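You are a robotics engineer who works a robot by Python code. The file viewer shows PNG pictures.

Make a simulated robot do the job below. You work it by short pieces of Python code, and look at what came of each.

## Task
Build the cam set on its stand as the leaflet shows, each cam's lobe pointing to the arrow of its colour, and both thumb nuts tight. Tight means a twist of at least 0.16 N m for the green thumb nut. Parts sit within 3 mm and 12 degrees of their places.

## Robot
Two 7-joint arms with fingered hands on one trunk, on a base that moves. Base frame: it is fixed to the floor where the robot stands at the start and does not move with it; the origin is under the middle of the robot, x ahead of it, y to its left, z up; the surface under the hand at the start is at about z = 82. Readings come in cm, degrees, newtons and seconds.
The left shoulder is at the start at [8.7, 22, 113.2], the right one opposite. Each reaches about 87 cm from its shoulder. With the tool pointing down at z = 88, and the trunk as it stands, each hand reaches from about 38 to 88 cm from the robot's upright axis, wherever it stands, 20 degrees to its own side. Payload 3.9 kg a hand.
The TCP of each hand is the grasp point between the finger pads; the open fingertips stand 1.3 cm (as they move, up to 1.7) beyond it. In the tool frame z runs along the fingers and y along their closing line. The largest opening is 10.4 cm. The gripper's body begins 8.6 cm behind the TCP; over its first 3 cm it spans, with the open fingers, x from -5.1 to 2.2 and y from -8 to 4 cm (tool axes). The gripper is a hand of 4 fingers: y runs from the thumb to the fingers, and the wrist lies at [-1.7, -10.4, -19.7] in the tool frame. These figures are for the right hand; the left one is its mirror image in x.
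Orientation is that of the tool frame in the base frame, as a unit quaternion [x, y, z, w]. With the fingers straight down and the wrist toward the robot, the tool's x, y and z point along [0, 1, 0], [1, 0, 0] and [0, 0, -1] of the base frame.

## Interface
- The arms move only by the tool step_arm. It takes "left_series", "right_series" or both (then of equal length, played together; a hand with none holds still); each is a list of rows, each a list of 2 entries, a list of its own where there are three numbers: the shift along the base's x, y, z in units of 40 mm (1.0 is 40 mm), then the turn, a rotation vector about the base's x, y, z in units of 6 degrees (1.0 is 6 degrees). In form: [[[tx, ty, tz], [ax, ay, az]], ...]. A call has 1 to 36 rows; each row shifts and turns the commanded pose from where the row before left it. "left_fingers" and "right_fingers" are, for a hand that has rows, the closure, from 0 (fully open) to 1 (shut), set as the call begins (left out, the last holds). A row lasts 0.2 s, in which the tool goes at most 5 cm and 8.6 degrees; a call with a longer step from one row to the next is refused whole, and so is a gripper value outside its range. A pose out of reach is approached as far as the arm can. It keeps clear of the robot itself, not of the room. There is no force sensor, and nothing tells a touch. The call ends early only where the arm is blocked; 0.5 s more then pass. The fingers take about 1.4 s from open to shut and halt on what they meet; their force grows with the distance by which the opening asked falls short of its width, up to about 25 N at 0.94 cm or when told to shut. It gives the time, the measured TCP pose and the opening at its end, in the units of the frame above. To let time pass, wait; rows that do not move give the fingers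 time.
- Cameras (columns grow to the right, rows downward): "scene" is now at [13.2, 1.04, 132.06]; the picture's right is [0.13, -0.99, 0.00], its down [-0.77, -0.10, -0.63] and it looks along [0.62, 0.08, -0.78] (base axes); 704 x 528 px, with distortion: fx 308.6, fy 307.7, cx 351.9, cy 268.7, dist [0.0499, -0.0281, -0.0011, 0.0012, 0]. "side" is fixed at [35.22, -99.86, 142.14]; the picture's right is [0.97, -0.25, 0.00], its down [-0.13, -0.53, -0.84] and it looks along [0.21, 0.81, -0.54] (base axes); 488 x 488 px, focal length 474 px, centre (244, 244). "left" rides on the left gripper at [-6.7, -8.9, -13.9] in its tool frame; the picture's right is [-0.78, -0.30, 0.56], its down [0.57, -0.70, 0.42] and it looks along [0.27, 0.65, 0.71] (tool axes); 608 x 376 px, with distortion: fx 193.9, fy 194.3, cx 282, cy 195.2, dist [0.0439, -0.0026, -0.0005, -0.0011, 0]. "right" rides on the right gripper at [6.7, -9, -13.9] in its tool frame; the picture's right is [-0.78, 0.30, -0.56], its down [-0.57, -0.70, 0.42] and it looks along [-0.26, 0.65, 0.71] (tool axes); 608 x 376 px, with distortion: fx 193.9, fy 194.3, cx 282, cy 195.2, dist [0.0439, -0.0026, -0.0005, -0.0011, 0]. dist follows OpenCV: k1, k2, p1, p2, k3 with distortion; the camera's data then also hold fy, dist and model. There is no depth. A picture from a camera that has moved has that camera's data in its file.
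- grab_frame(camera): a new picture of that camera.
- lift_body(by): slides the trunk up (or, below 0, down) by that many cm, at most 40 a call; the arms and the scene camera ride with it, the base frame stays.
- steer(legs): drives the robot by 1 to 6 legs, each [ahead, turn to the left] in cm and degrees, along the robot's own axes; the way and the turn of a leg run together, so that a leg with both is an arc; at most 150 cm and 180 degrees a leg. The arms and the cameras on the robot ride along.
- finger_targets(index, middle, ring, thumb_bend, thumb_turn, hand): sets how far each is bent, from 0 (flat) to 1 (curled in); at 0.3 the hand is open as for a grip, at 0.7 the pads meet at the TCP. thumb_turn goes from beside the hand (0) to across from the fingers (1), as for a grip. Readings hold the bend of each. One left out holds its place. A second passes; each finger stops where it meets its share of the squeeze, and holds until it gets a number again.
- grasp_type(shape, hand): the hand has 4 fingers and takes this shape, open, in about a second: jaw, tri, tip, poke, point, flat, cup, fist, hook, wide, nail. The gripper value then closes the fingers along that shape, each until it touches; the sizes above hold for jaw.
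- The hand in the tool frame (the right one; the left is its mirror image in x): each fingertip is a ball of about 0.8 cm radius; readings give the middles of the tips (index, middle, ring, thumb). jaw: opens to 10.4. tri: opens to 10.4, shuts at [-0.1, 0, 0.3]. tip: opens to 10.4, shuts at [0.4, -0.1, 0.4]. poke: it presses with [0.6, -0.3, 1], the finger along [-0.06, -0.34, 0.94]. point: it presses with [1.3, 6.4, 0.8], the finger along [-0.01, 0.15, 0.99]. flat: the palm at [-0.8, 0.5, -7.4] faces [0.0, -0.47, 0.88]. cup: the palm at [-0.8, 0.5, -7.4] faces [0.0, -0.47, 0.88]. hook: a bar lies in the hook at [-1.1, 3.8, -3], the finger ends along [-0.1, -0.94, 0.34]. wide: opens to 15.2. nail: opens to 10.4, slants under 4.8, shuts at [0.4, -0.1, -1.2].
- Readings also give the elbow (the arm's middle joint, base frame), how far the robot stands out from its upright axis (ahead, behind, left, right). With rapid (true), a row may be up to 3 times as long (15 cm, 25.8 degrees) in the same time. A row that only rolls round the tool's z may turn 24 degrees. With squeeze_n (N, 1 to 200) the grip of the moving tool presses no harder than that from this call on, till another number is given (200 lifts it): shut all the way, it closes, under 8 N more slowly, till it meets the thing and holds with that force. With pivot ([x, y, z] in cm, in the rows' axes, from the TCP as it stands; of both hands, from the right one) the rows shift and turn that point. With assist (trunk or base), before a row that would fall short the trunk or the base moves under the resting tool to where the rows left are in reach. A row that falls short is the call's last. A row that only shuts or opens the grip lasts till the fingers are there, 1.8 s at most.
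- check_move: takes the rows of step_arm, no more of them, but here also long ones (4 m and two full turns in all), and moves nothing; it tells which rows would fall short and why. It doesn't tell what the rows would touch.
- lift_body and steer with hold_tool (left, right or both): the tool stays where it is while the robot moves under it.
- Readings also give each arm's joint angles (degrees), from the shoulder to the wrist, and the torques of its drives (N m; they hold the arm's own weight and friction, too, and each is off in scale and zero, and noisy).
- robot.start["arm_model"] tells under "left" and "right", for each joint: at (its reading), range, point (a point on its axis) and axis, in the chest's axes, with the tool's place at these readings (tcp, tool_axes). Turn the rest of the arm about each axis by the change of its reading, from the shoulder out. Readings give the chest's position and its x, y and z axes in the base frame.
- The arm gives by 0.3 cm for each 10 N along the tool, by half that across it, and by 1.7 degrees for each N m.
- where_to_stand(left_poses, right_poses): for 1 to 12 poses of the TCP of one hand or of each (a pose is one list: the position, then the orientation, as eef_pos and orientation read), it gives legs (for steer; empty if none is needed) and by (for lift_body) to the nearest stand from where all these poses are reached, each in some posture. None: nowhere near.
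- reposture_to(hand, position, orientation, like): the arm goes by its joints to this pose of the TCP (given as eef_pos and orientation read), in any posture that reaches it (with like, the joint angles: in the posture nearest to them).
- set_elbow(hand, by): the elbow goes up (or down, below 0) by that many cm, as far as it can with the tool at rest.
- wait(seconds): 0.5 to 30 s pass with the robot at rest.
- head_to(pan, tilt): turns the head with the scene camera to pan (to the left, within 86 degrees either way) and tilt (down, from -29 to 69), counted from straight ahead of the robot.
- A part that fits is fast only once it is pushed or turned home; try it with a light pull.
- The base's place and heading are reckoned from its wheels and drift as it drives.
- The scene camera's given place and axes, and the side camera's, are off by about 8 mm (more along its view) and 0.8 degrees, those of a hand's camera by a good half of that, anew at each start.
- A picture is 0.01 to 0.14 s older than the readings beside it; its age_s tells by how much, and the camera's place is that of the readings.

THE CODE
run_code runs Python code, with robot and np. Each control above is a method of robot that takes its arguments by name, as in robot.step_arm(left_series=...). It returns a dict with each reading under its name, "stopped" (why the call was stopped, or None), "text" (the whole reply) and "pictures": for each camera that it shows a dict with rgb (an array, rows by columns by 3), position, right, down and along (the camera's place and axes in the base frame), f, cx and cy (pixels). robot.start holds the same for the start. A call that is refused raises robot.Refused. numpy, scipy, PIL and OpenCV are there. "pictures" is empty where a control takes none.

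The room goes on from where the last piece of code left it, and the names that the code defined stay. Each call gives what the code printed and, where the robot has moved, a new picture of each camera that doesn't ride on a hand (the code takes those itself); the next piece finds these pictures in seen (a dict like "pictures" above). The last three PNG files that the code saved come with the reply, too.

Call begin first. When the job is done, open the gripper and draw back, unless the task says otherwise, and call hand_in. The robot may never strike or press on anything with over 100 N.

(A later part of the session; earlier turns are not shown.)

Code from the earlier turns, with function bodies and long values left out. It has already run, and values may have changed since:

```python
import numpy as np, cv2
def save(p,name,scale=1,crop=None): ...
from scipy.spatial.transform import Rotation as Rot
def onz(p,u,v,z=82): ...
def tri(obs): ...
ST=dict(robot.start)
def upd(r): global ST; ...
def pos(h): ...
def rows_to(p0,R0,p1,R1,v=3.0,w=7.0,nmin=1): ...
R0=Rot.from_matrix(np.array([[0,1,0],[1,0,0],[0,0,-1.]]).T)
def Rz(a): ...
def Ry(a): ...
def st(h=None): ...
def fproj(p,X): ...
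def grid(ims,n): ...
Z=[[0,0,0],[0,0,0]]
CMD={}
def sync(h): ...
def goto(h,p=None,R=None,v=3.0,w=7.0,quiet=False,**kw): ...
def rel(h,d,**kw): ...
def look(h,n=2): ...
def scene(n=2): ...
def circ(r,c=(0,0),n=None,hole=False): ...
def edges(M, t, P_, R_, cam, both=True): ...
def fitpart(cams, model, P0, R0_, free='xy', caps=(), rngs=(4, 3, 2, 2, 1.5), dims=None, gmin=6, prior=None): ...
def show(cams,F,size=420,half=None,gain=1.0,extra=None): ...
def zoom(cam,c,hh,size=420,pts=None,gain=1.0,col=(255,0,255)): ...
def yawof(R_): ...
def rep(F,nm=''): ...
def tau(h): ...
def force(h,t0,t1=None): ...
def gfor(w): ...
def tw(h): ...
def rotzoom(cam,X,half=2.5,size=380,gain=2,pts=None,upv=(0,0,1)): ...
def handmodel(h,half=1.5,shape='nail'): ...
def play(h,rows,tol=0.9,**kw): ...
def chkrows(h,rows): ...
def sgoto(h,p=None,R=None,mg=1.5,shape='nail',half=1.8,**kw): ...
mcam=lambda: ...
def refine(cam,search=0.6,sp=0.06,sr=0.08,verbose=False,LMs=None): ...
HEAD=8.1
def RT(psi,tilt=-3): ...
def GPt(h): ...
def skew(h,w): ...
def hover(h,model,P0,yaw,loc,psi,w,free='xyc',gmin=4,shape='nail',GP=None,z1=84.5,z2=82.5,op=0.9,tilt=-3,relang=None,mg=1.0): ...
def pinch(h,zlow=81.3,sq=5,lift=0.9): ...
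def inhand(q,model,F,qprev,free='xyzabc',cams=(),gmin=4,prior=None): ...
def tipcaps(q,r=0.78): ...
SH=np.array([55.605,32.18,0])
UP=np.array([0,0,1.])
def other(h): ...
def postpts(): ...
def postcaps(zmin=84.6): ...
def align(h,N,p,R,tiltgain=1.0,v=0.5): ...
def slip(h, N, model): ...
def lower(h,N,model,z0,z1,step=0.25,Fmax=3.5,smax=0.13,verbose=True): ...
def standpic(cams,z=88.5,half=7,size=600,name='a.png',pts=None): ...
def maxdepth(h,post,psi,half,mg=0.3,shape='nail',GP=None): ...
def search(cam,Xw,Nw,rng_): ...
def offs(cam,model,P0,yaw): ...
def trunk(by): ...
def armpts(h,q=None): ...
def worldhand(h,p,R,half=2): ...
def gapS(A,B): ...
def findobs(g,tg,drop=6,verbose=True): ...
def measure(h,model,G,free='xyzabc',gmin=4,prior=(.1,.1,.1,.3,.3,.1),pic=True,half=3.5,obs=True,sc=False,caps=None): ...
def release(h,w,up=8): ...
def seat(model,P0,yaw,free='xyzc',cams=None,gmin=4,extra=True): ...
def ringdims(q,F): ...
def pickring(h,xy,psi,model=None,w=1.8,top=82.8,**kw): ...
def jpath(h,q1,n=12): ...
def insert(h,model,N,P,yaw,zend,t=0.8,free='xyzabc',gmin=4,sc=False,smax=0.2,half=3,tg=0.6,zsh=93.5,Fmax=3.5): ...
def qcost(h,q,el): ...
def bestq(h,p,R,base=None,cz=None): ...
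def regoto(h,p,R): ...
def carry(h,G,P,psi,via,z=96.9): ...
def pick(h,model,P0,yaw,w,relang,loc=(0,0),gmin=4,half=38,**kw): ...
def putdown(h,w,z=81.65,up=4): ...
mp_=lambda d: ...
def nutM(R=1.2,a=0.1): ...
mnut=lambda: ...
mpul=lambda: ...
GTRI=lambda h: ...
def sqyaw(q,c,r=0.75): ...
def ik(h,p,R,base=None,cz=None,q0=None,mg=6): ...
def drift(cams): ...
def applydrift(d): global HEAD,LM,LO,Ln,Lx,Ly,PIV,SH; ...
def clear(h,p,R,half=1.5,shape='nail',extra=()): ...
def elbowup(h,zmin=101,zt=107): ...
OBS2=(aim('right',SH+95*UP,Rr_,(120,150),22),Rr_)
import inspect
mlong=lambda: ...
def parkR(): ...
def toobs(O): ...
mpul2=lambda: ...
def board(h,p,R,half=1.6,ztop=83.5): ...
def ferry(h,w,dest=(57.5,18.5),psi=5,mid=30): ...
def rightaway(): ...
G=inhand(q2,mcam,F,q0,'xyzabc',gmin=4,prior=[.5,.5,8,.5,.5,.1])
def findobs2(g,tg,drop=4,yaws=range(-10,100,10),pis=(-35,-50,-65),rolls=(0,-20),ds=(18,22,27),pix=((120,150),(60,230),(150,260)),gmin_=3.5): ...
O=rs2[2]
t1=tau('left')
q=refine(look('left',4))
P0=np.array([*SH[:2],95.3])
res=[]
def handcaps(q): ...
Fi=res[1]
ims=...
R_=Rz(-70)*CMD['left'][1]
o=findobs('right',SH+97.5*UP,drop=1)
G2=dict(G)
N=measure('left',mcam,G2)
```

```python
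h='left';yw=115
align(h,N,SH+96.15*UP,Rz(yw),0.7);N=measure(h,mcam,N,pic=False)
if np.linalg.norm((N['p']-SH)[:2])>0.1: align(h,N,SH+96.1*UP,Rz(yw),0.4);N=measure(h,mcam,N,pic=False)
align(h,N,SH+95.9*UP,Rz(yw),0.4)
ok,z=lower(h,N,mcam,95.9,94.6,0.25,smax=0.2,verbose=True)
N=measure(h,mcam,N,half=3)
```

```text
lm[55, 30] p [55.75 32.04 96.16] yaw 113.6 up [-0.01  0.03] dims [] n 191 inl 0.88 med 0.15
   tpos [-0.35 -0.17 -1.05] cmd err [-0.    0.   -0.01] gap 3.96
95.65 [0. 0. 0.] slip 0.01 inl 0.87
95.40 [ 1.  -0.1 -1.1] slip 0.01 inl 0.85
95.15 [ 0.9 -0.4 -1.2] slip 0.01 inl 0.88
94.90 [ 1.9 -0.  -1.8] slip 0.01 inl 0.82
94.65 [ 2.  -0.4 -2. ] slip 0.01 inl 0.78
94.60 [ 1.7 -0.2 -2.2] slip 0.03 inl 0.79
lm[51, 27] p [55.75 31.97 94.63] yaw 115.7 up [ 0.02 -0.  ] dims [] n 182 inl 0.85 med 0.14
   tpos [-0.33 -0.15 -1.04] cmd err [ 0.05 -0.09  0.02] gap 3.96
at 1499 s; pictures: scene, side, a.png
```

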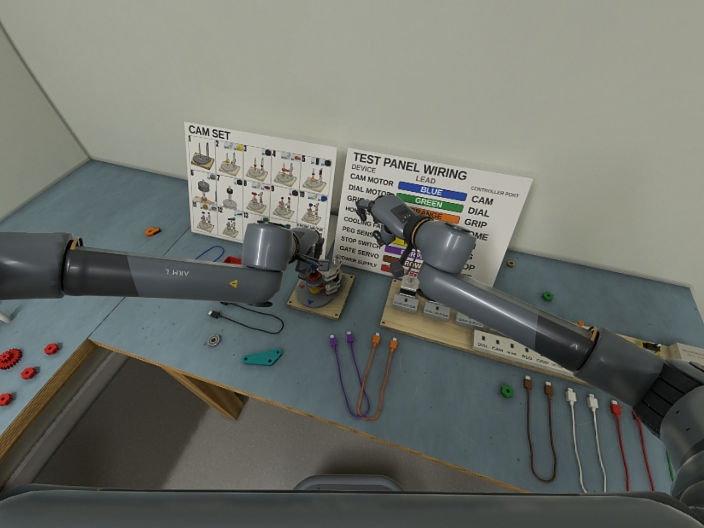

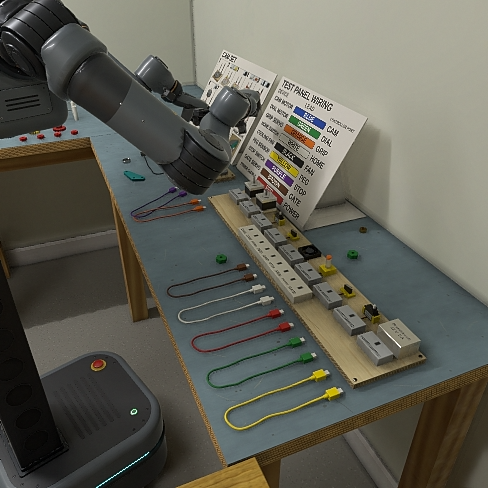

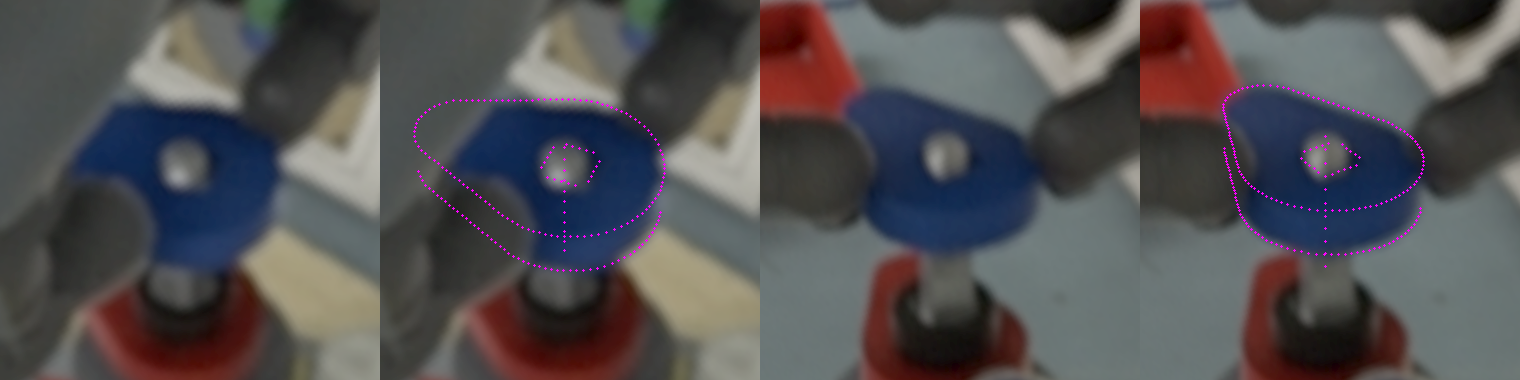

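```python
sgoto('right',CMD['right'][0]+[2,-10,3],v=2);sgoto('right',[73,-6,103],Rz(35)*Ry(-25)*R0,v=2.5)
NB=dict(N)
for yw in(130,145,160,175,HEAD+180):
    align(h,N,SH+94.55*UP,Rz(yw),0.0)
    N=measure(h,mcam,NB,'xyc',obs=False,pic=False);print(ST['left_joint angles'])
N=measure(h,mcam,NB,'xyabc',obs=False,half=3,prior=(.1,.1,.3,.3,.1))
```

```text
lm[52] p [55.61 32.09 94.53] yaw 134.4 up [ 0.01 -0.  ] dims [] n 68 inl 0.91 med 0.15
   tpos [-0.38 -0.19 -1.04] cmd err [-0.    0.03 -0.  ] gap 4.06
[65.8, 55.7, -95.0, 113.5, 22.0, -63.1, 102.7]
lm[46] p [55.7  32.03 94.54] yaw 140.8 up [ 0.02 -0.  ] dims [] n 75 inl 0.76 med 0.17
   tpos [-0.32 -0.17 -1.04] cmd err [ 0.04 -0.03 -0.01] gap 4.0
[66.1, 51.8, -94.0, 112.5, 24.9, -73.1, 110.3]
lm[44] p [55.71 31.97 94.55] yaw 163.3 up [0.01 0.01] dims [] n 82 inl 0.79 med 0.14
   tpos [-0.4  -0.2  -1.04] cmd err [ 0.02 -0.03 -0.01] gap 3.93
[66.0, 45.2, -90.6, 109.1, 31.8, -88.3, 122.9]
lm[43] p [55.69 31.96 94.55] yaw 175.6 up [0.01 0.01] dims [] n 78 inl 0.77 med 0.16
   tpos [-0.4  -0.21 -1.04] cmd err [ 0.02 -0.1  -0.02] gap 3.93
[65.0, 40.4, -87.7, 105.1, 35.8, -97.0, 130.2]
lm[36] p [55.65 32.09 94.57] yaw -170.1 up [0.01 0.01] dims [] n 83 inl 0.82 med 0.18
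   tpos [-0.4  -0.21 -1.04] cmd err [-0.01 -0.04  0.  ] gap 3.93
[64.5, 35.9, -84.9, 100.0, 40.9, -104.0, 138.1]
lm[36] p [55.65 32.11 94.57] yaw -169.5 up [0.04 0.05] dims [] n 86 inl 0.83 med 0.11
   tpos [-0.41 -0.19 -1.04] cmd err [-0.01 -0.04  0.  ] gap 3.93
at 1509 s; pictures: scene, side, a.png
```

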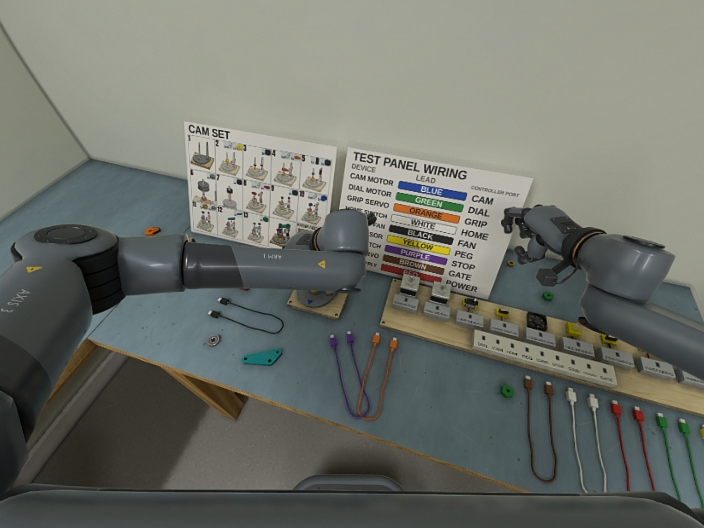

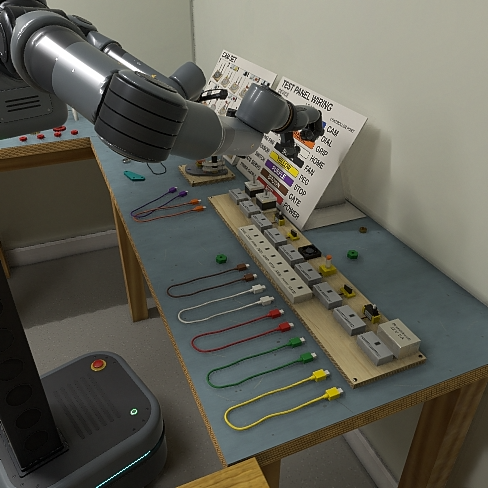

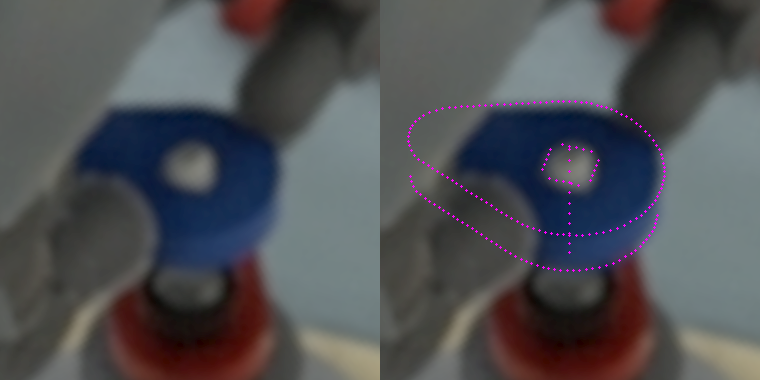

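```python
y1=yawof(N['q']['tR']*NB['tR'])%360;y2=yawof(N['R'])%360;print(y1,y2)
d=(HEAD+180)-(y1+y2)/2
align(h,N,SH+94.5*UP,Rz(d)*N['R'],0.0)
ok,z=lower(h,N,mcam,94.5,93.1,0.2,smax=0.2,Fmax=3.5,verbose=True)
N2=measure(h,mcam,N,'xyabc',obs=False,half=3,prior=(.1,.1,.3,.3,.1))
```

```text
183.71879798208465 190.53497266052213
94.30 [0. 0. 0.] slip 0.02 inl 0.80
94.10 [-0.  -0.8 -0.1] slip 0.02 inl 0.75
93.90 [-0.5 -0.3  0.3] slip 0.03 inl 0.71
93.70 [-0.9  0.3  0.3] slip 0.04 inl 0.74
93.50 [-0.8  0.2  0.6] slip 0.05 inl 0.80
93.30 [-0.3 -0.5  0.6] slip 0.02 inl 0.84
93.10 [-0.9 -0.6  0.6] slip 0.02 inl 0.83
lm[35] p [55.73 32.03 93.12] yaw -166.4 up [0.07 0.06] dims [] n 66 inl 0.88 med 0.10
   tpos [-0.4  -0.16 -1.04] cmd err [ 0.05 -0.07  0.02] gap 3.93
at 1513 s; pictures: scene, side, a.png
```

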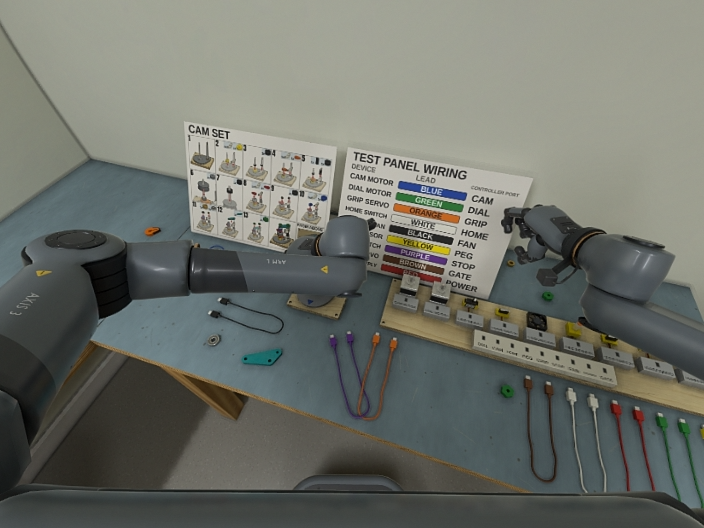

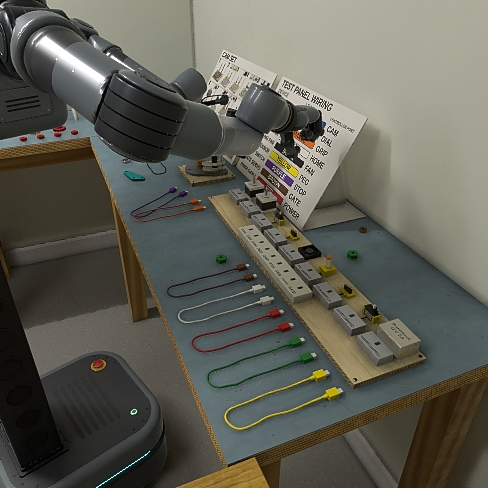

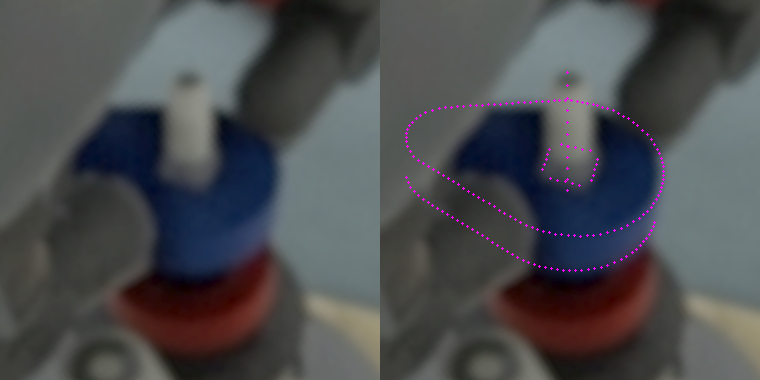

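```python
release('left',2.9,7)
sgoto('left',[53,33,100],RT(40),v=2);sgoto('left',[54,32.5,99],RT(0),v=2)
toobs(OBS2)
F=seat(mcam,SH+92.6*UP,HEAD+180)
```

```text
open 5.44
seat p [55.65 32.02 92.54] yaw -171.7 up [0. 0.] dims [] n 456 inl 0.66 med 0.24
at 1526 s; pictures: scene, side, a.png
```

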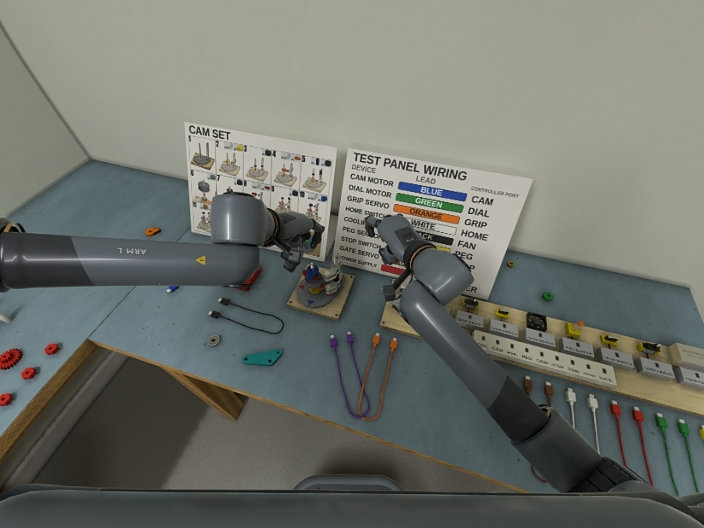

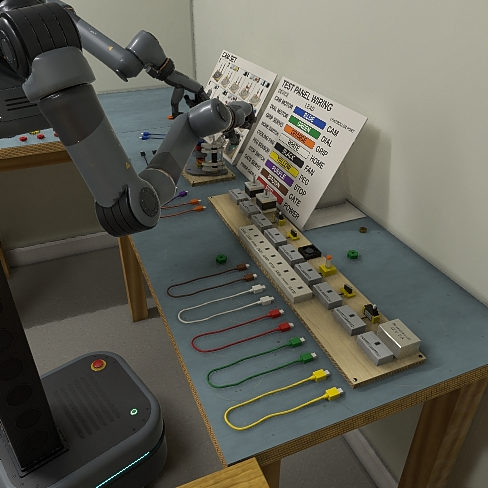

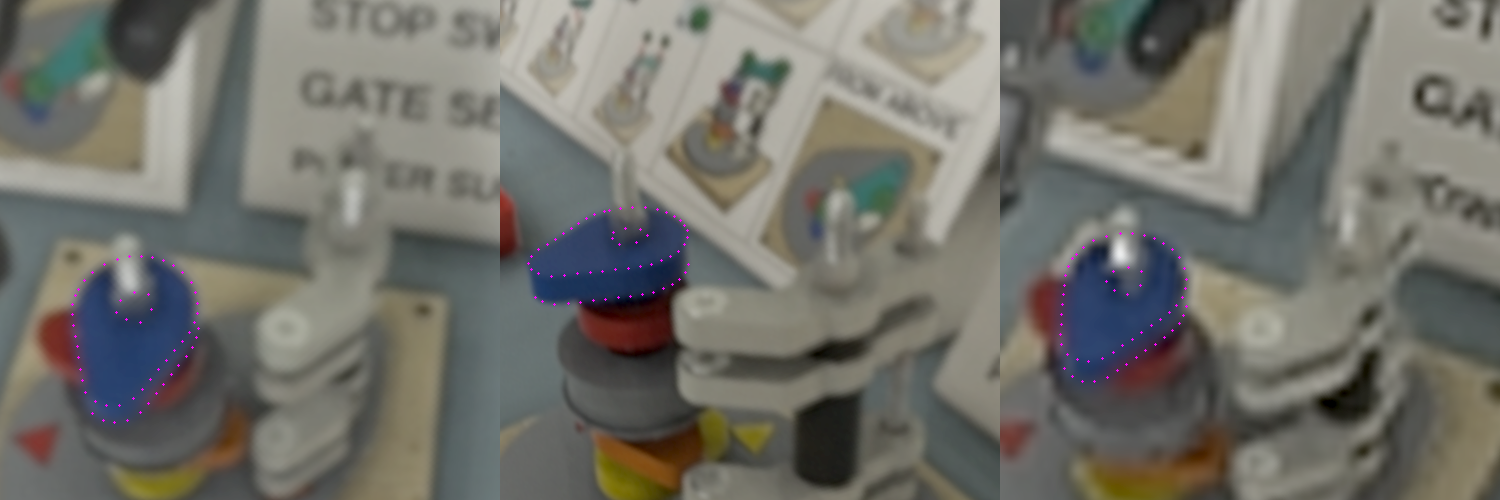

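```python
h='left'
upd(robot.set_elbow(hand=h,by=118-ST['left_elbow'][2]));sync(h)
sgoto(h,[46,40,96],RT(5),v=2.5);sgoto(h,[35,47,88],RT(10),v=2.5);st(h)
MB=(circ(1.3,n=70),0.7,False);mbear=lambda:MB
q,F=hover(h,mbear,[34.1,46.85,82.7],0,(0,0),10,2.6,free='xy',gmin=3);st(h)
D=fitpart([q],lambda d:(circ(d[0],n=70),d[1],False),F['p'],Rz(0),'xy',caps=tipcaps(q),gmin=3,dims=(1.3,0.7),rngs=(2,1.5));rep(D)
save(grid([zoom(q,(283,232),32,500,gain=1.4)]+show([q],D,500,32,1.4),2),'a.png')
```

```text
left [34.84 46.97 88.  ] [0.64 0.76 0.02 0.02] w 3.77 q [-5.2, 86.6, -42.7, 122.6, 9.7, -24.4, 66.4] elb [-6.55, 49.37, 124.94]
base [8.07, 0.53, 25.1] chest [8.01, 0.11, 128.83] t 1530.7
hover p [34.43 47.   82.7 ] yaw 0.0 up [0. 0.] dims [] n 50 inl 0.74 med 0.31
centred [ 0.    0.02 -0.  ] p [34.17 46.85 82.7 ] yaw 0.0 up [0. 0.] dims [] n 57 inl 0.86 med 0.15
left [34.28 47.31 82.45] [0.64 0.77 0.02 0.02] w 3.5 q [-5.6, 76.8, -45.6, 113.5, 3.4, -22.4, 65.1] elb [-6.5, 48.24, 120.22]
base [8.07, 0.53, 25.1] chest [8.01, 0.15, 128.87] t 1533.9
 p [34.17 46.85 82.7 ] yaw 0.0 up [0. 0.] dims [1.3  0.66] n 55 inl 0.82 med 0.13
at 1534 s; pictures: scene, side, a.png
```

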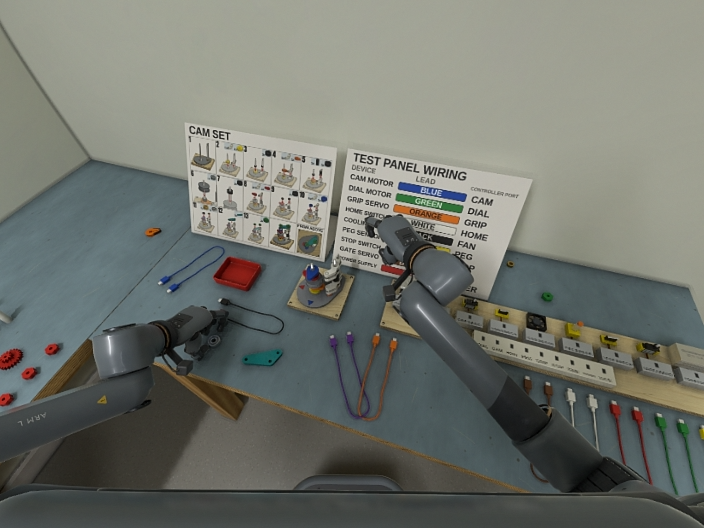

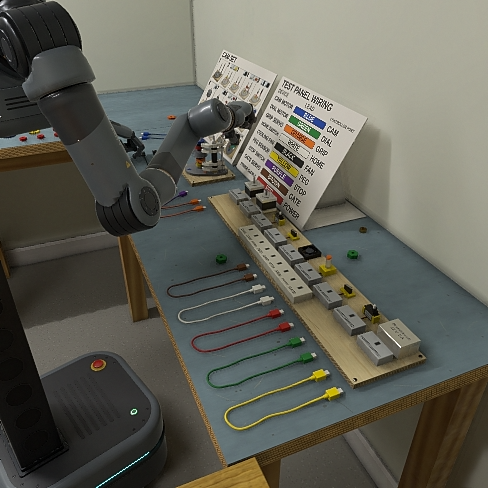

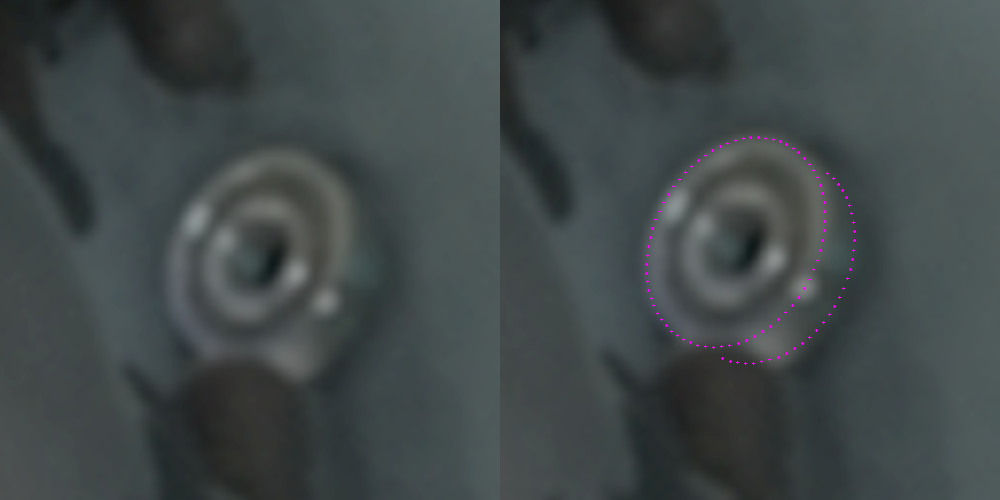

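```python
MB=(np.vstack([circ(1.3,n=70),circ(0.5,n=24,hole=True)]),0.8,True)
for i in range(2):
    q=look(h,2);F=fitpart([q],mbear,[*F['p'][:2],82.8],Rz(0),'xy',caps=tipcaps(q),gmin=3,rngs=(2,1.5));rep(F)
    e=(F['p']-q['tp']-q['tR'].apply(GPt(h)))*[1,1,0];print(e)
    if np.linalg.norm(e)<0.06: break
    rel(h,e)
q0,q1,q2=pinch(h)
G=inhand(q2,mbear,F,q0,'xy',gmin=3);rep(G);print(G['tpos'],q2['tips'][[0,3]].tolist())
save(grid([zoom(x,(283,226),30,380,gain=1.5) for x in(q0,q1,q2)]+show([q2],G,380,30,1.5),4),'a.png')
```

```text
p [34.09 46.75 82.8 ] yaw 0.0 up [0. 0.] dims [] n 101 inl 0.72 med 0.22
[-0.08 -0.08 -0.  ]
 p [34.07 46.69 82.8 ] yaw 0.0 up [0. 0.] dims [] n 97 inl 0.82 med 0.18
[-0.04 -0.1  -0.  ]
touch [-3.   1.   8.8] z 81.62
tip gap 3.75 3.8
 p [33.98 46.86 83.35] yaw 0.1 up [-0. -0.] dims [] n 93 inl 0.62 med 0.18
[-0.22 -0.16 -1.19] [[-0.89, 1.62, -1.13], [0.0, -2.07, -1.28]]
at 1541 s; pictures: scene, side, a.png
```

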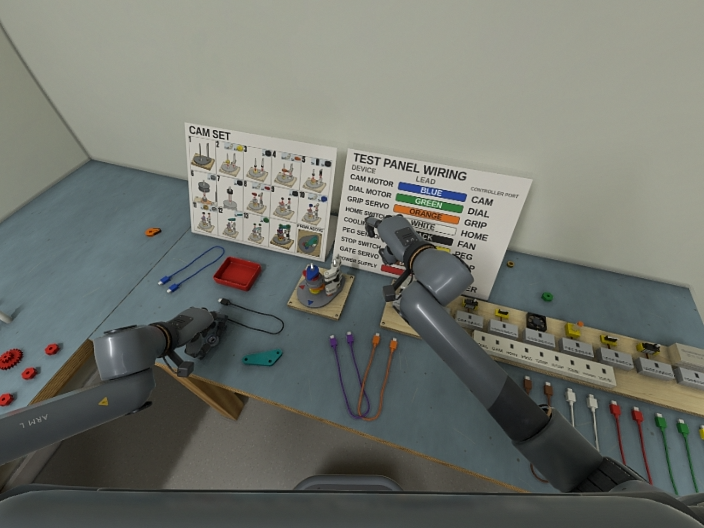

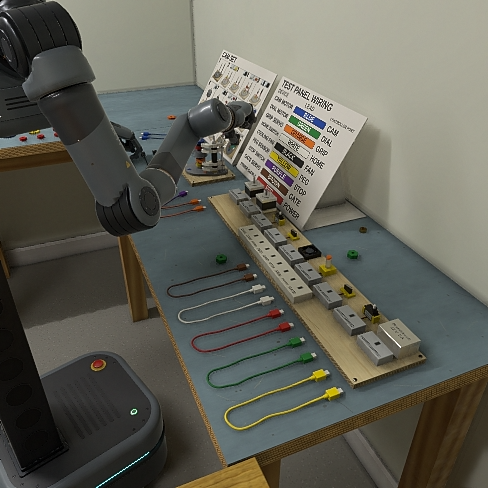

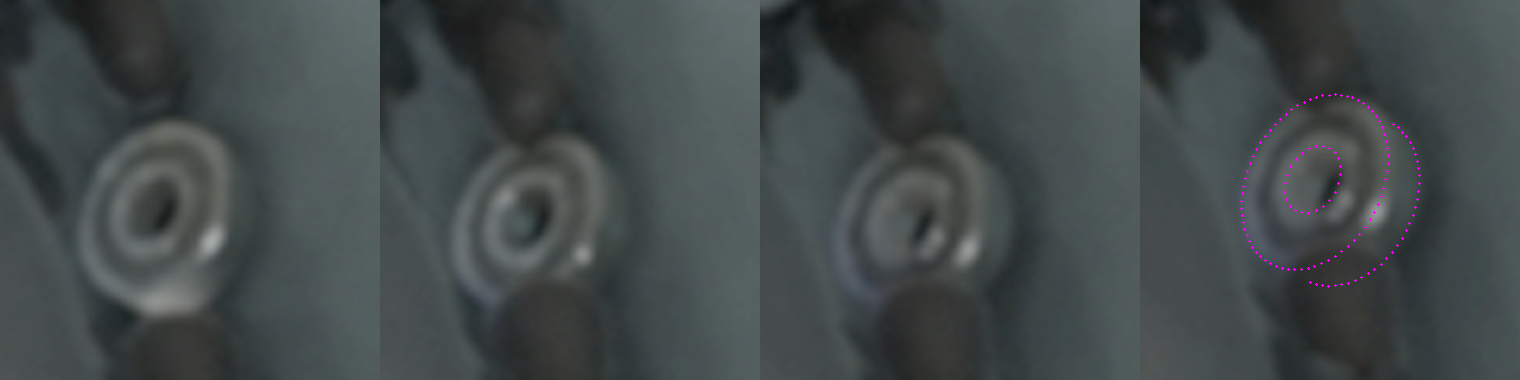

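```python
G['tpos']=np.array([-.16,-.08,-1.08])
rel('left',[1,0,3.5],v=0.8);print(tw('left'))
if ST['left_elbow'][2]>119: upd(robot.set_elbow(hand='left',by=116-ST['left_elbow'][2]));sync('left')
carry('left',G,SH,5,via=[([42,43,89],10),([47,39,94],8),([50,36,99],5)])
N=measure('left',mbear,G,'xyzab',3,half=3)
```

```text
3.89
[26.3, 40.6, -44.6, 113.5, 22.9, -66.8, 40.2] [11.7, 43.9, 109.32] 3.7
lm[61, 33] p [55.55 32.1  96.84] yaw -5.2 up [-0.01  0.02] dims [] n 183 inl 0.69 med 0.28
   tpos [-0.15 -0.16 -1.06] cmd err [-0.06  0.07 -0.03] gap 3.7
at 1551 s; pictures: scene, side, a.png
```

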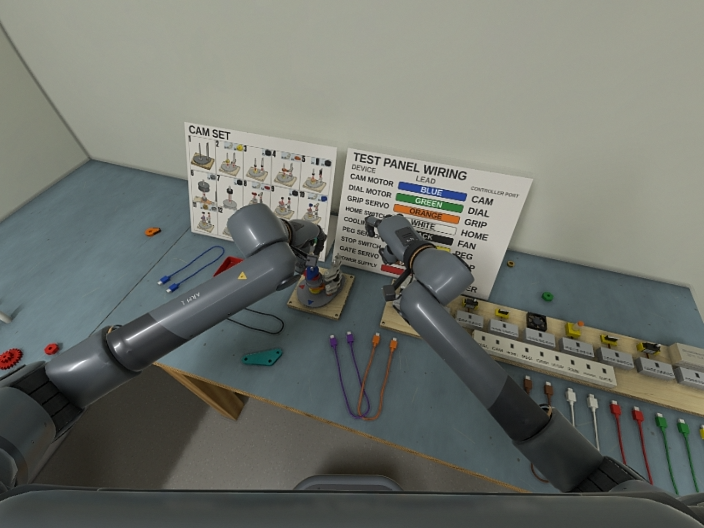

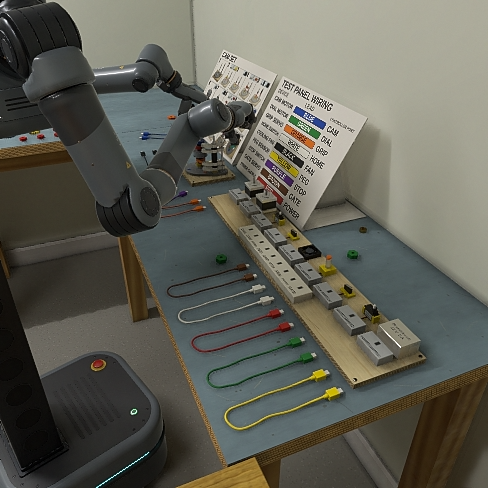

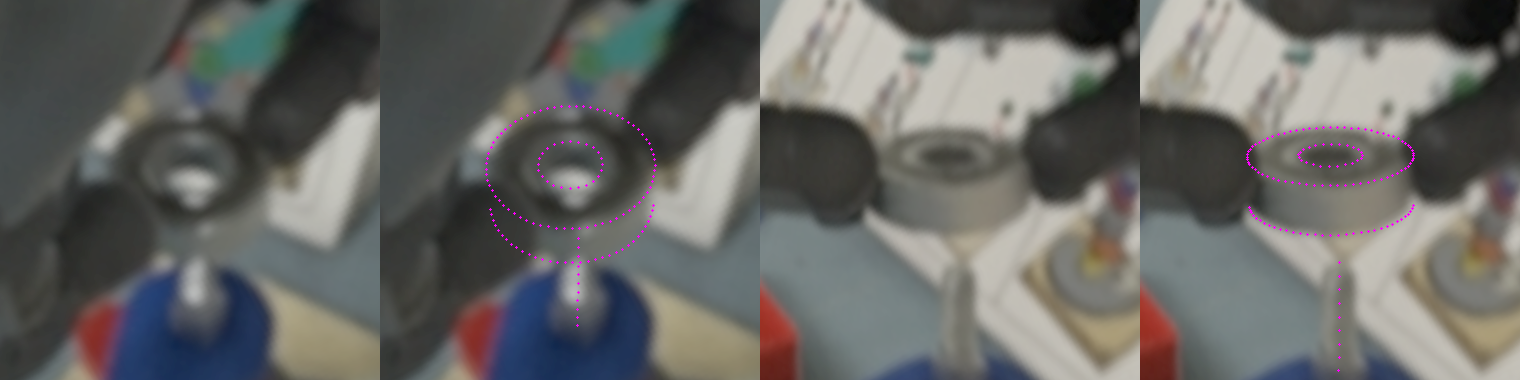

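```python
ok,N=insert('left',mbear,N,SH,None,93.65,free='xyzab',gmin=3,smax=0.25)
if ok:
    release('left',2.6,7)
    F=seat(mbear,SH+93.35*UP,0,'xyz',gmin=3)
```

```text
lm[59, 30] p [55.78 31.99 96.13] yaw -5.1 up [0.01 0.01] dims [] n 176 inl 0.71 med 0.23
   tpos [-0.16 -0.16 -1.04] cmd err [ 0.04  0.02 -0.04] gap 3.7
lm[62, 27] p [55.66 32.06 94.45] yaw -5.2 up [0.01 0.01] dims [] n 162 inl 0.78 med 0.22
   tpos [-0.14 -0.16 -1.07] cmd err [ 0.04  0.04 -0.01] gap 3.7
lm[61, 28] p [55.72 32.01 93.69] yaw -5.1 up [ 0.01 -0.01] dims [] n 150 inl 0.75 med 0.24
   tpos [-0.12 -0.12 -1.05] cmd err [ 0.04 -0.02  0.04] gap 3.7
ok True z 93.65
open 5.06
seat p [55.67 31.97 93.27] yaw 0.0 up [0. 0.] dims [] n 326 inl 0.49 med 0.53
at 1561 s; pictures: scene, side, a.png
```

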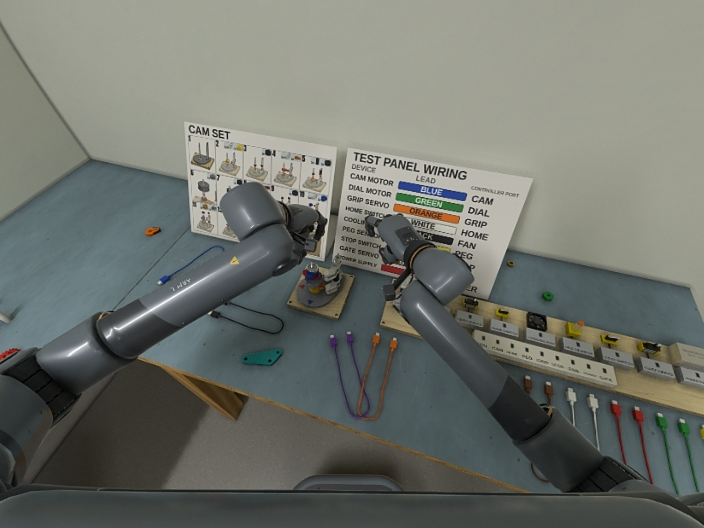

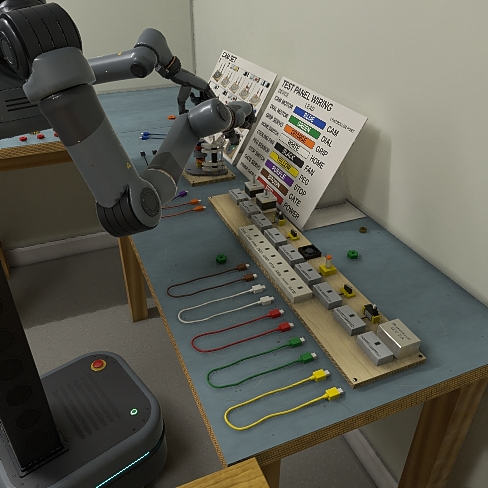

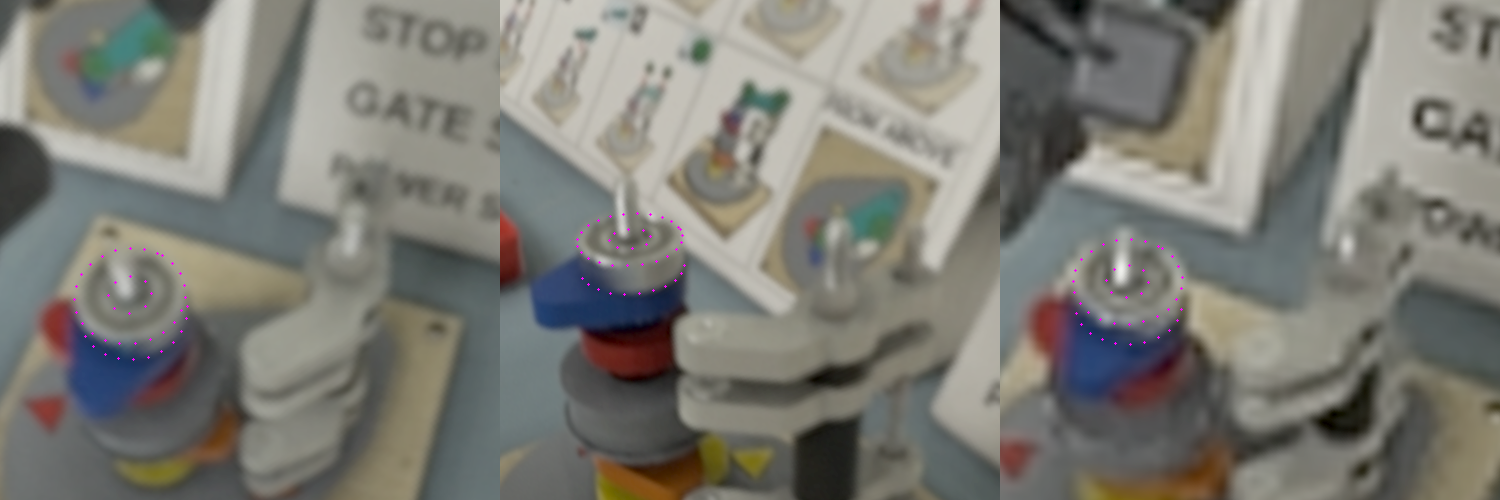

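```python
sgoto('left',[50,44,102],RT(10),v=2.5);sgoto('left',[52,54,99],RT(20),v=2.5)
h='right';sgoto(h,[68,4,102],Rz(35)*Ry(-25)*R0,v=2.5);sgoto(h,[74,-18,100],RT(10),v=2.5);trunk(-9);sgoto(h,[81,-24,94],RT(25),v=2.5);st()
QC=look(h,3);S=refine(scene(3));sd=robot.grab_frame(camera='side')['pictures']['side']
save(cv2.resize(QC['rgb'],None,fx=2,fy=2,interpolation=cv2.INTER_CUBIC),'a.png');save(grid([zoom(S,(530,210),90,720),zoom(sd,(330,180),90,720)],2),'b.png')
```

```text
left [51.99 54.   98.91] [0.57 0.82 0.02 0.02] w 3.4 q [27.3, 60.7, -21.0, 110.2, 47.8, -70.7, 32.8] elb [6.7, 50.2, 108.24]
right [ 73.99 -18.11 100.08] [0.64 0.76 0.02 0.02] w 2.85 q [-2.1, 56.2, 11.8, 122.5, 40.9, -81.5, 33.9] elb [36.03, -38.28, 103.92]
base [8.07, 0.53, 25.1] chest [8.01, 0.03, 119.69] t 1570.5
left [52.14 54.13 98.87] [0.57 0.82 0.02 0.02] w 3.4 q [27.2, 60.6, -21.1, 110.2, 47.7, -70.6, 32.8] elb [6.7, 50.2, 108.24]
right [ 81.06 -24.08  93.95] [0.54 0.84 0.02 0.01] w 2.85 q [2.9, 57.5, 11.1, 98.1, 57.4, -66.8, 2.1] elb [38.33, -38.06, 104.97]
base [8.07, 0.53, 25.1] chest [8.02, 0.02, 119.69] t 1571.9
at 1572 s; pictures: scene, side, a.png, b.png
```

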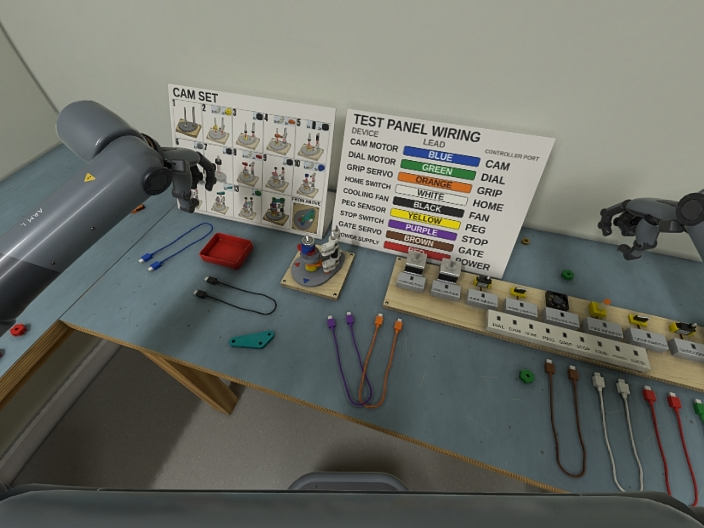

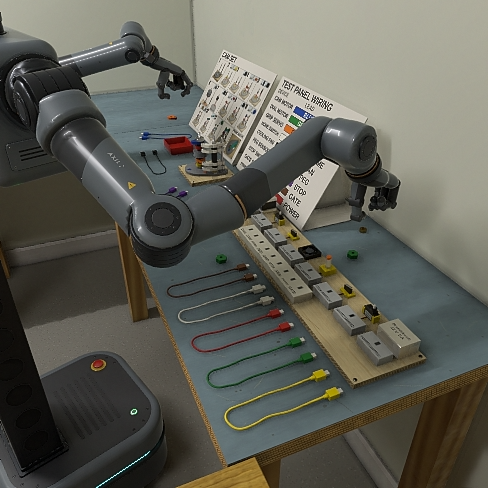

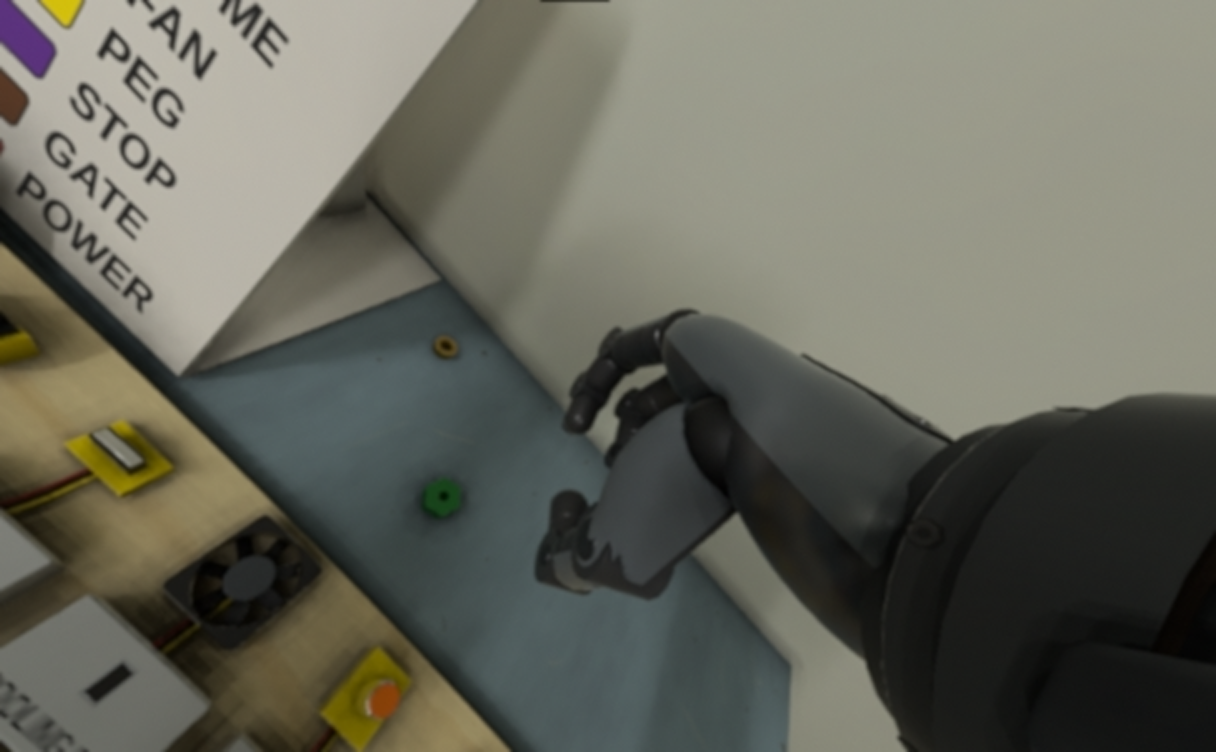

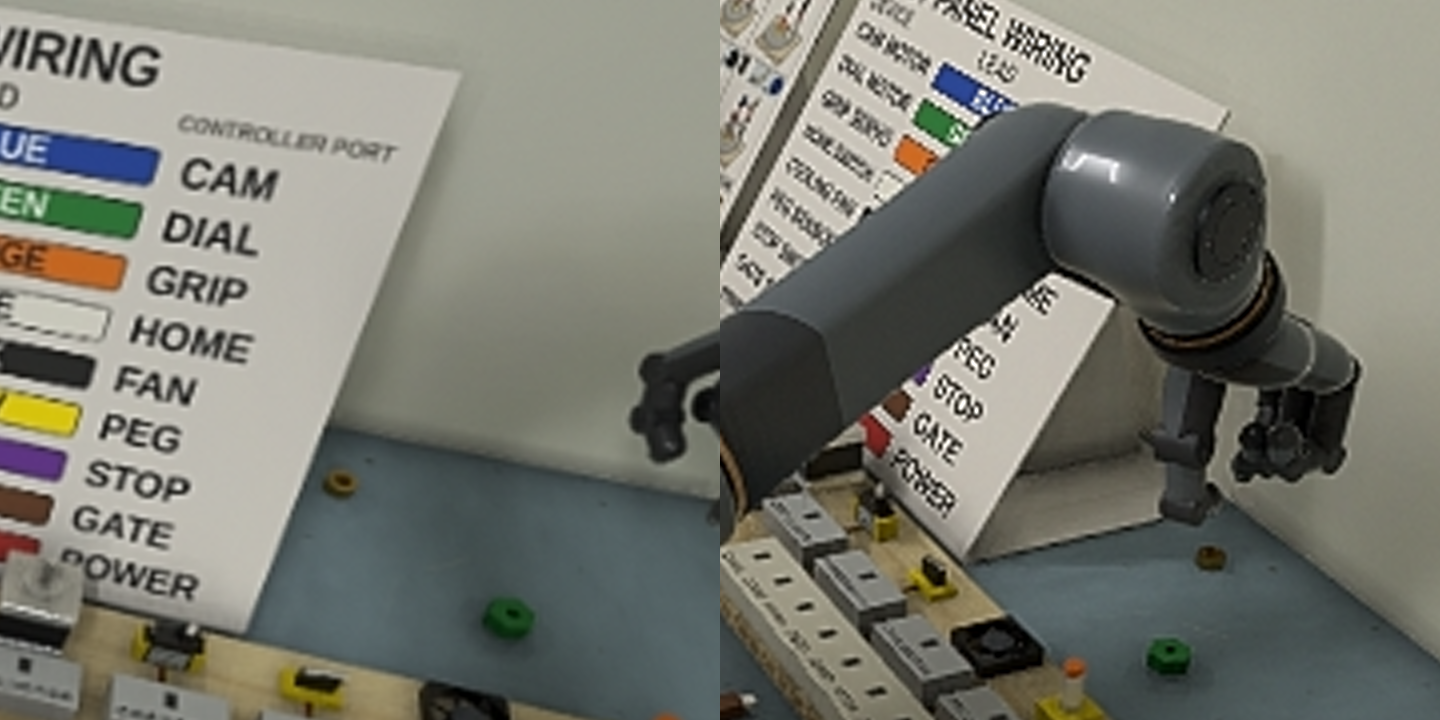

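```python
A0=onz(QC,180/2,377/2,82.1);A1=onz(QC,443/2,279/2,82.1);W0=onz(QC,790/2,665/2,82.0);print('foot',A0,A1,'table corner',W0)
print('scene bottom corner',onz(S,530+(245-360)/4,210+(630-360)/4,82.1))
TRc,r=tri([(S,530+(461-360)/4,210+(72-360)/4),(sd,330+(1231-1080)/4,180+(110-360)/4)]);print('top corner',TRc,r)
print(fproj(QC,np.array([A0+(TRc-A0)*t for t in(.3,.5,.7)]))*2)
MBU=(np.vstack([circ(0.89,n=50),circ(0.5,n=24,hole=True)]),0.8,True);mbush=lambda:MBU
Fb=fitpart([QC,S],mbush,[87.7,-11.7,82.8],Rz(0),'xy',gmin=3,rngs=(4,3,2,1.5));rep(Fb)
```

```text
foot [73.02 -8.18 82.1 ] [92.24 -5.55 82.1 ] table corner [ 99.79 -54.59  82.  ]
scene bottom corner [73.43 -8.32 82.1 ]
top corner [ 87.73  -6.05 108.47] [array([ 0.1, -0.2]), array([-0.1,  0.1])]
[[279.41 256.7 ]
 [355.82 160.2 ]
 [444.39  43.46]]
 p [ 87.63 -11.75  82.8 ] yaw 0.0 up [0. 0.] dims [] n 198 inl 0.88 med 0.21
at 1572 s; pictures: none, as the robot has not moved
```

```python
Q0=np.array([73.2,-8.25,82.0]);Q1=np.array([87.73,-6.05,108.47]);QY=np.array([-np.sin(np.radians(8.3)),np.cos(np.radians(8.3)),0])
WP2=np.array([92.24,-5.55,0]);WN2=np.array([.988,.152,0])
def cornerclear(h,p,R,half=2.2):
    Sx=handmodel(h,half);C=np.array(p)+R.apply(Sx[:,:3]);r=Sx[:,3];u=(Q1-Q0);L=np.linalg.norm(u);u=u/L
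    a=np.clip((C-Q0)@u,0,L);b=np.maximum((C-Q0)@QY,0);d=np.linalg.norm(C-Q0-a[:,None]*u-b[:,None]*QY,axis=1)-r
    foot=np.hypot(np.maximum(-(C-Q0)@QY,0),np.maximum(C[:,2]-82.4,0))-r
    w=-(C-WP2)@WN2-r
    return dict(sheet=round(d.min(),2),foot=round(foot.min(),2),wall=round(w.min(),2),wallfing=round(w[:-3].min(),2))
def RR(psi,roll,h='right'):
    R=RT(psi);ax=Rz(psi+skew(h,1.8)).apply([1,0,0]);return Rot.from_rotvec(np.radians(-roll)*ax)*R
for ps in(55,70,85,95):
    for ro in(0,6,10,14):
        R=RR(ps,ro);p=Fb['p']-R.apply(GPt('right'));p[2]=81.55
        b=[bestq('right',p,R,cz=cz) for cz in(119,110)]
        print(ps,ro,cornerclear('right',p,R),[x and (round(x[0],2),x[1][3].round()) for x in b])
```

```text
55 0 {'sheet': np.float64(7.53), 'foot': np.float64(1.41), 'wall': np.float64(-1.0), 'wallfing': np.float64(-1.0)} [(np.float64(0.1), np.float64(57.0)), (np.float64(0.11), np.float64(68.0))]
55 6 {'sheet': np.float64(6.8), 'foot': np.float64(1.36), 'wall': np.float64(-0.33), 'wallfing': np.float64(-0.33)} [(np.float64(0.07), np.float64(65.0)), (np.float64(0.08), np.float64(75.0))]
55 10 {'sheet': np.float64(6.35), 'foot': np.float64(1.32), 'wall': np.float64(0.13), 'wallfing': np.float64(0.13)} [(np.float64(0.06), np.float64(69.0)), (np.float64(0.06), np.float64(79.0))]
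55 14 {'sheet': np.float64(5.92), 'foot': np.float64(1.28), 'wall': np.float64(0.43), 'wallfing': np.float64(0.43)} [(np.float64(0.1), np.float64(72.0)), (np.float64(0.05), np.float64(82.0))]
70 0 {'sheet': np.float64(7.81), 'foot': np.float64(1.0), 'wall': np.float64(-0.93), 'wallfing': np.float64(-0.93)} [(np.float64(0.15), np.float64(35.0)), (np.float64(0.16), np.float64(53.0))]
70 6 {'sheet': np.float64(7.18), 'foot': np.float64(0.98), 'wall': np.float64(-0.19), 'wallfing': np.float64(-0.19)} [(np.float64(0.15), np.float64(50.0)), (np.float64(0.16), np.float64(63.0))]
70 10 {'sheet': np.float64(6.79), 'foot': np.float64(0.95), 'wall': np.float64(0.33), 'wallfing': np.float64(0.33)} [(np.float64(0.15), np.float64(57.0)), (np.float64(0.16), np.float64(68.0))]
70 14 {'sheet': np.float64(6.43), 'foot': np.float64(0.92), 'wall': np.float64(0.55), 'wallfing': np.float64(0.55)} [(np.float64(0.14), np.float64(62.0)), (np.float64(0.15), np.float64(73.0))]
85 0 {'sheet': np.float64(7.35), 'foot': np.float64(0.78), 'wall': np.float64(-0.52), 'wallfing': np.float64(-0.52)} [None, None]
85 6 {'sheet': np.float64(6.74), 'foot': np.float64(0.78), 'wall': np.float64(0.25), 'wallfing': np.float64(0.25)} [None, (np.float64(0.19), np.float64(44.0))]
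85 10 {'sheet': np.float64(6.36), 'foot': np.float64(0.77), 'wall': np.float64(0.74), 'wallfing': np.float64(0.74)} [(np.float64(0.19), np.float64(32.0)), (np.float64(0.21), np.float64(52.0))]
85 14 {'sheet': np.float64(6.0), 'foot': np.float64(0.76), 'wall': np.float64(0.96), 'wallfing': np.float64(0.96)} [(np.float64(0.21), np.float64(43.0)), (np.float64(0.22), np.float64(58.0))]
95 0 {'sheet': np.float64(6.73), 'foot': np.float64(0.78), 'wall': np.float64(-0.92), 'wallfing': np.float64(-0.06)} [None, None]
95 6 {'sheet': np.float64(6.16), 'foot': np.float64(0.78), 'wall': np.float64(0.7), 'wallfing': np.float64(0.7)} [None, None]
95 10 {'sheet': np.float64(5.82), 'foot': np.float64(0.77), 'wall': np.float64(1.16), 'wallfing': np.float64(1.16)} [None, (np.float64(0.2), np.float64(34.0))]
95 14 {'sheet': np.float64(5.5), 'foot': np.float64(0.77), 'wall': np.float64(1.37), 'wallfing': np.float64(1.37)} [None, (np.float64(0.23), np.float64(44.0))]
at 1572 s; pictures: none, as the robot has not moved
```

```python
h='right';Rb=RR(90,12)
trunk(-10)
sgoto(h,[81,-24,92],RR(55,6),v=2);sgoto(h,[82,-23,89],Rb,v=2);st(h)
def cgoto(p,R=None,v=1.0,mg=0.6):
    R=R or CMD['right'][1];p0=CMD['right'][0]
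    cs=[cornerclear('right',p0+(np.array(p)-p0)*t,R) for t in np.linspace(0,1,8)];m={k:min(c[k] for c in cs) for k in cs[0]};print(m)
    assert min(m.values())>mg
    t=chkrows('right',rows_to(*CMD['right'],np.array(p),R,3,7));assert t.startswith('every'),t
    goto('right',p,R,v=v)
play(h,[Z],g=gfor(2.7),squeeze_n=200)
tg=lambda P,z:np.r_[(np.array(P)-Rb.apply(GPt(h)))[:2],z]
cgoto(tg(Fb['p'],85.5)+[-1.5,-3,0],Rb,v=1.5);st(h)
q=look(h,3);F=fitpart([q],mbush,Fb['p'],Rz(0),'xy',caps=tipcaps(q),gmin=3,rngs=(5,4,3,2,1.5));rep(F)
print(onz(q,*fproj(q,np.array([92.8,-9,82]))[0],82))
save(grid([zoom(q,(283,200),120,600,gain=1.8)]+show([q],F,600,24,2),2),'a.png')
```

```text
left [52.15 54.04 99.02] [0.57 0.82 0.02 0.02] w 3.4 q [37.6, 63.7, -17.0, 110.2, 56.9, -81.2, 32.1] elb [9.45, 51.51, 102.36]
right [ 81.17 -24.06  93.96] [0.54 0.84 0.02 0.01] w 2.85 q [8.5, 64.6, 15.7, 100.1, 63.5, -76.9, 5.3] elb [40.46, -38.15, 98.66]
base [8.07, 0.53, 25.1] chest [8.02, 0.01, 109.5] t 1574.0
right [ 81.91 -22.89  89.21] [-0.    0.99  0.05  0.1 ] w 2.85 q [25.5, 61.8, 9.9, 71.4, 92.7, -91.7, -75.2] elb [45.45, -34.49, 99.43]
base [8.07, 0.53, 25.1] chest [8.01, 0.02, 109.5] t 1577.1
{'sheet': np.float64(4.34), 'foot': np.float64(5.43), 'wall': np.float64(2.98), 'wallfing': np.float64(2.98)}
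right [ 86.68 -14.22  85.44] [-0.    0.99  0.05  0.1 ] w 2.84 q [40.3, 52.7, -2.0, 59.0, 84.7, -85.5, -76.6] elb [49.82, -27.9, 99.85]
base [8.07, 0.53, 25.1] chest [8.01, 0.02, 109.51] t 1579.3
 p [ 87.68 -11.82  82.8 ] yaw 0.0 up [0. 0.] dims [] n 99 inl 0.98 med 0.14
[92.8 -9.  82. ]
at 1579 s; pictures: scene, side, a.png
```

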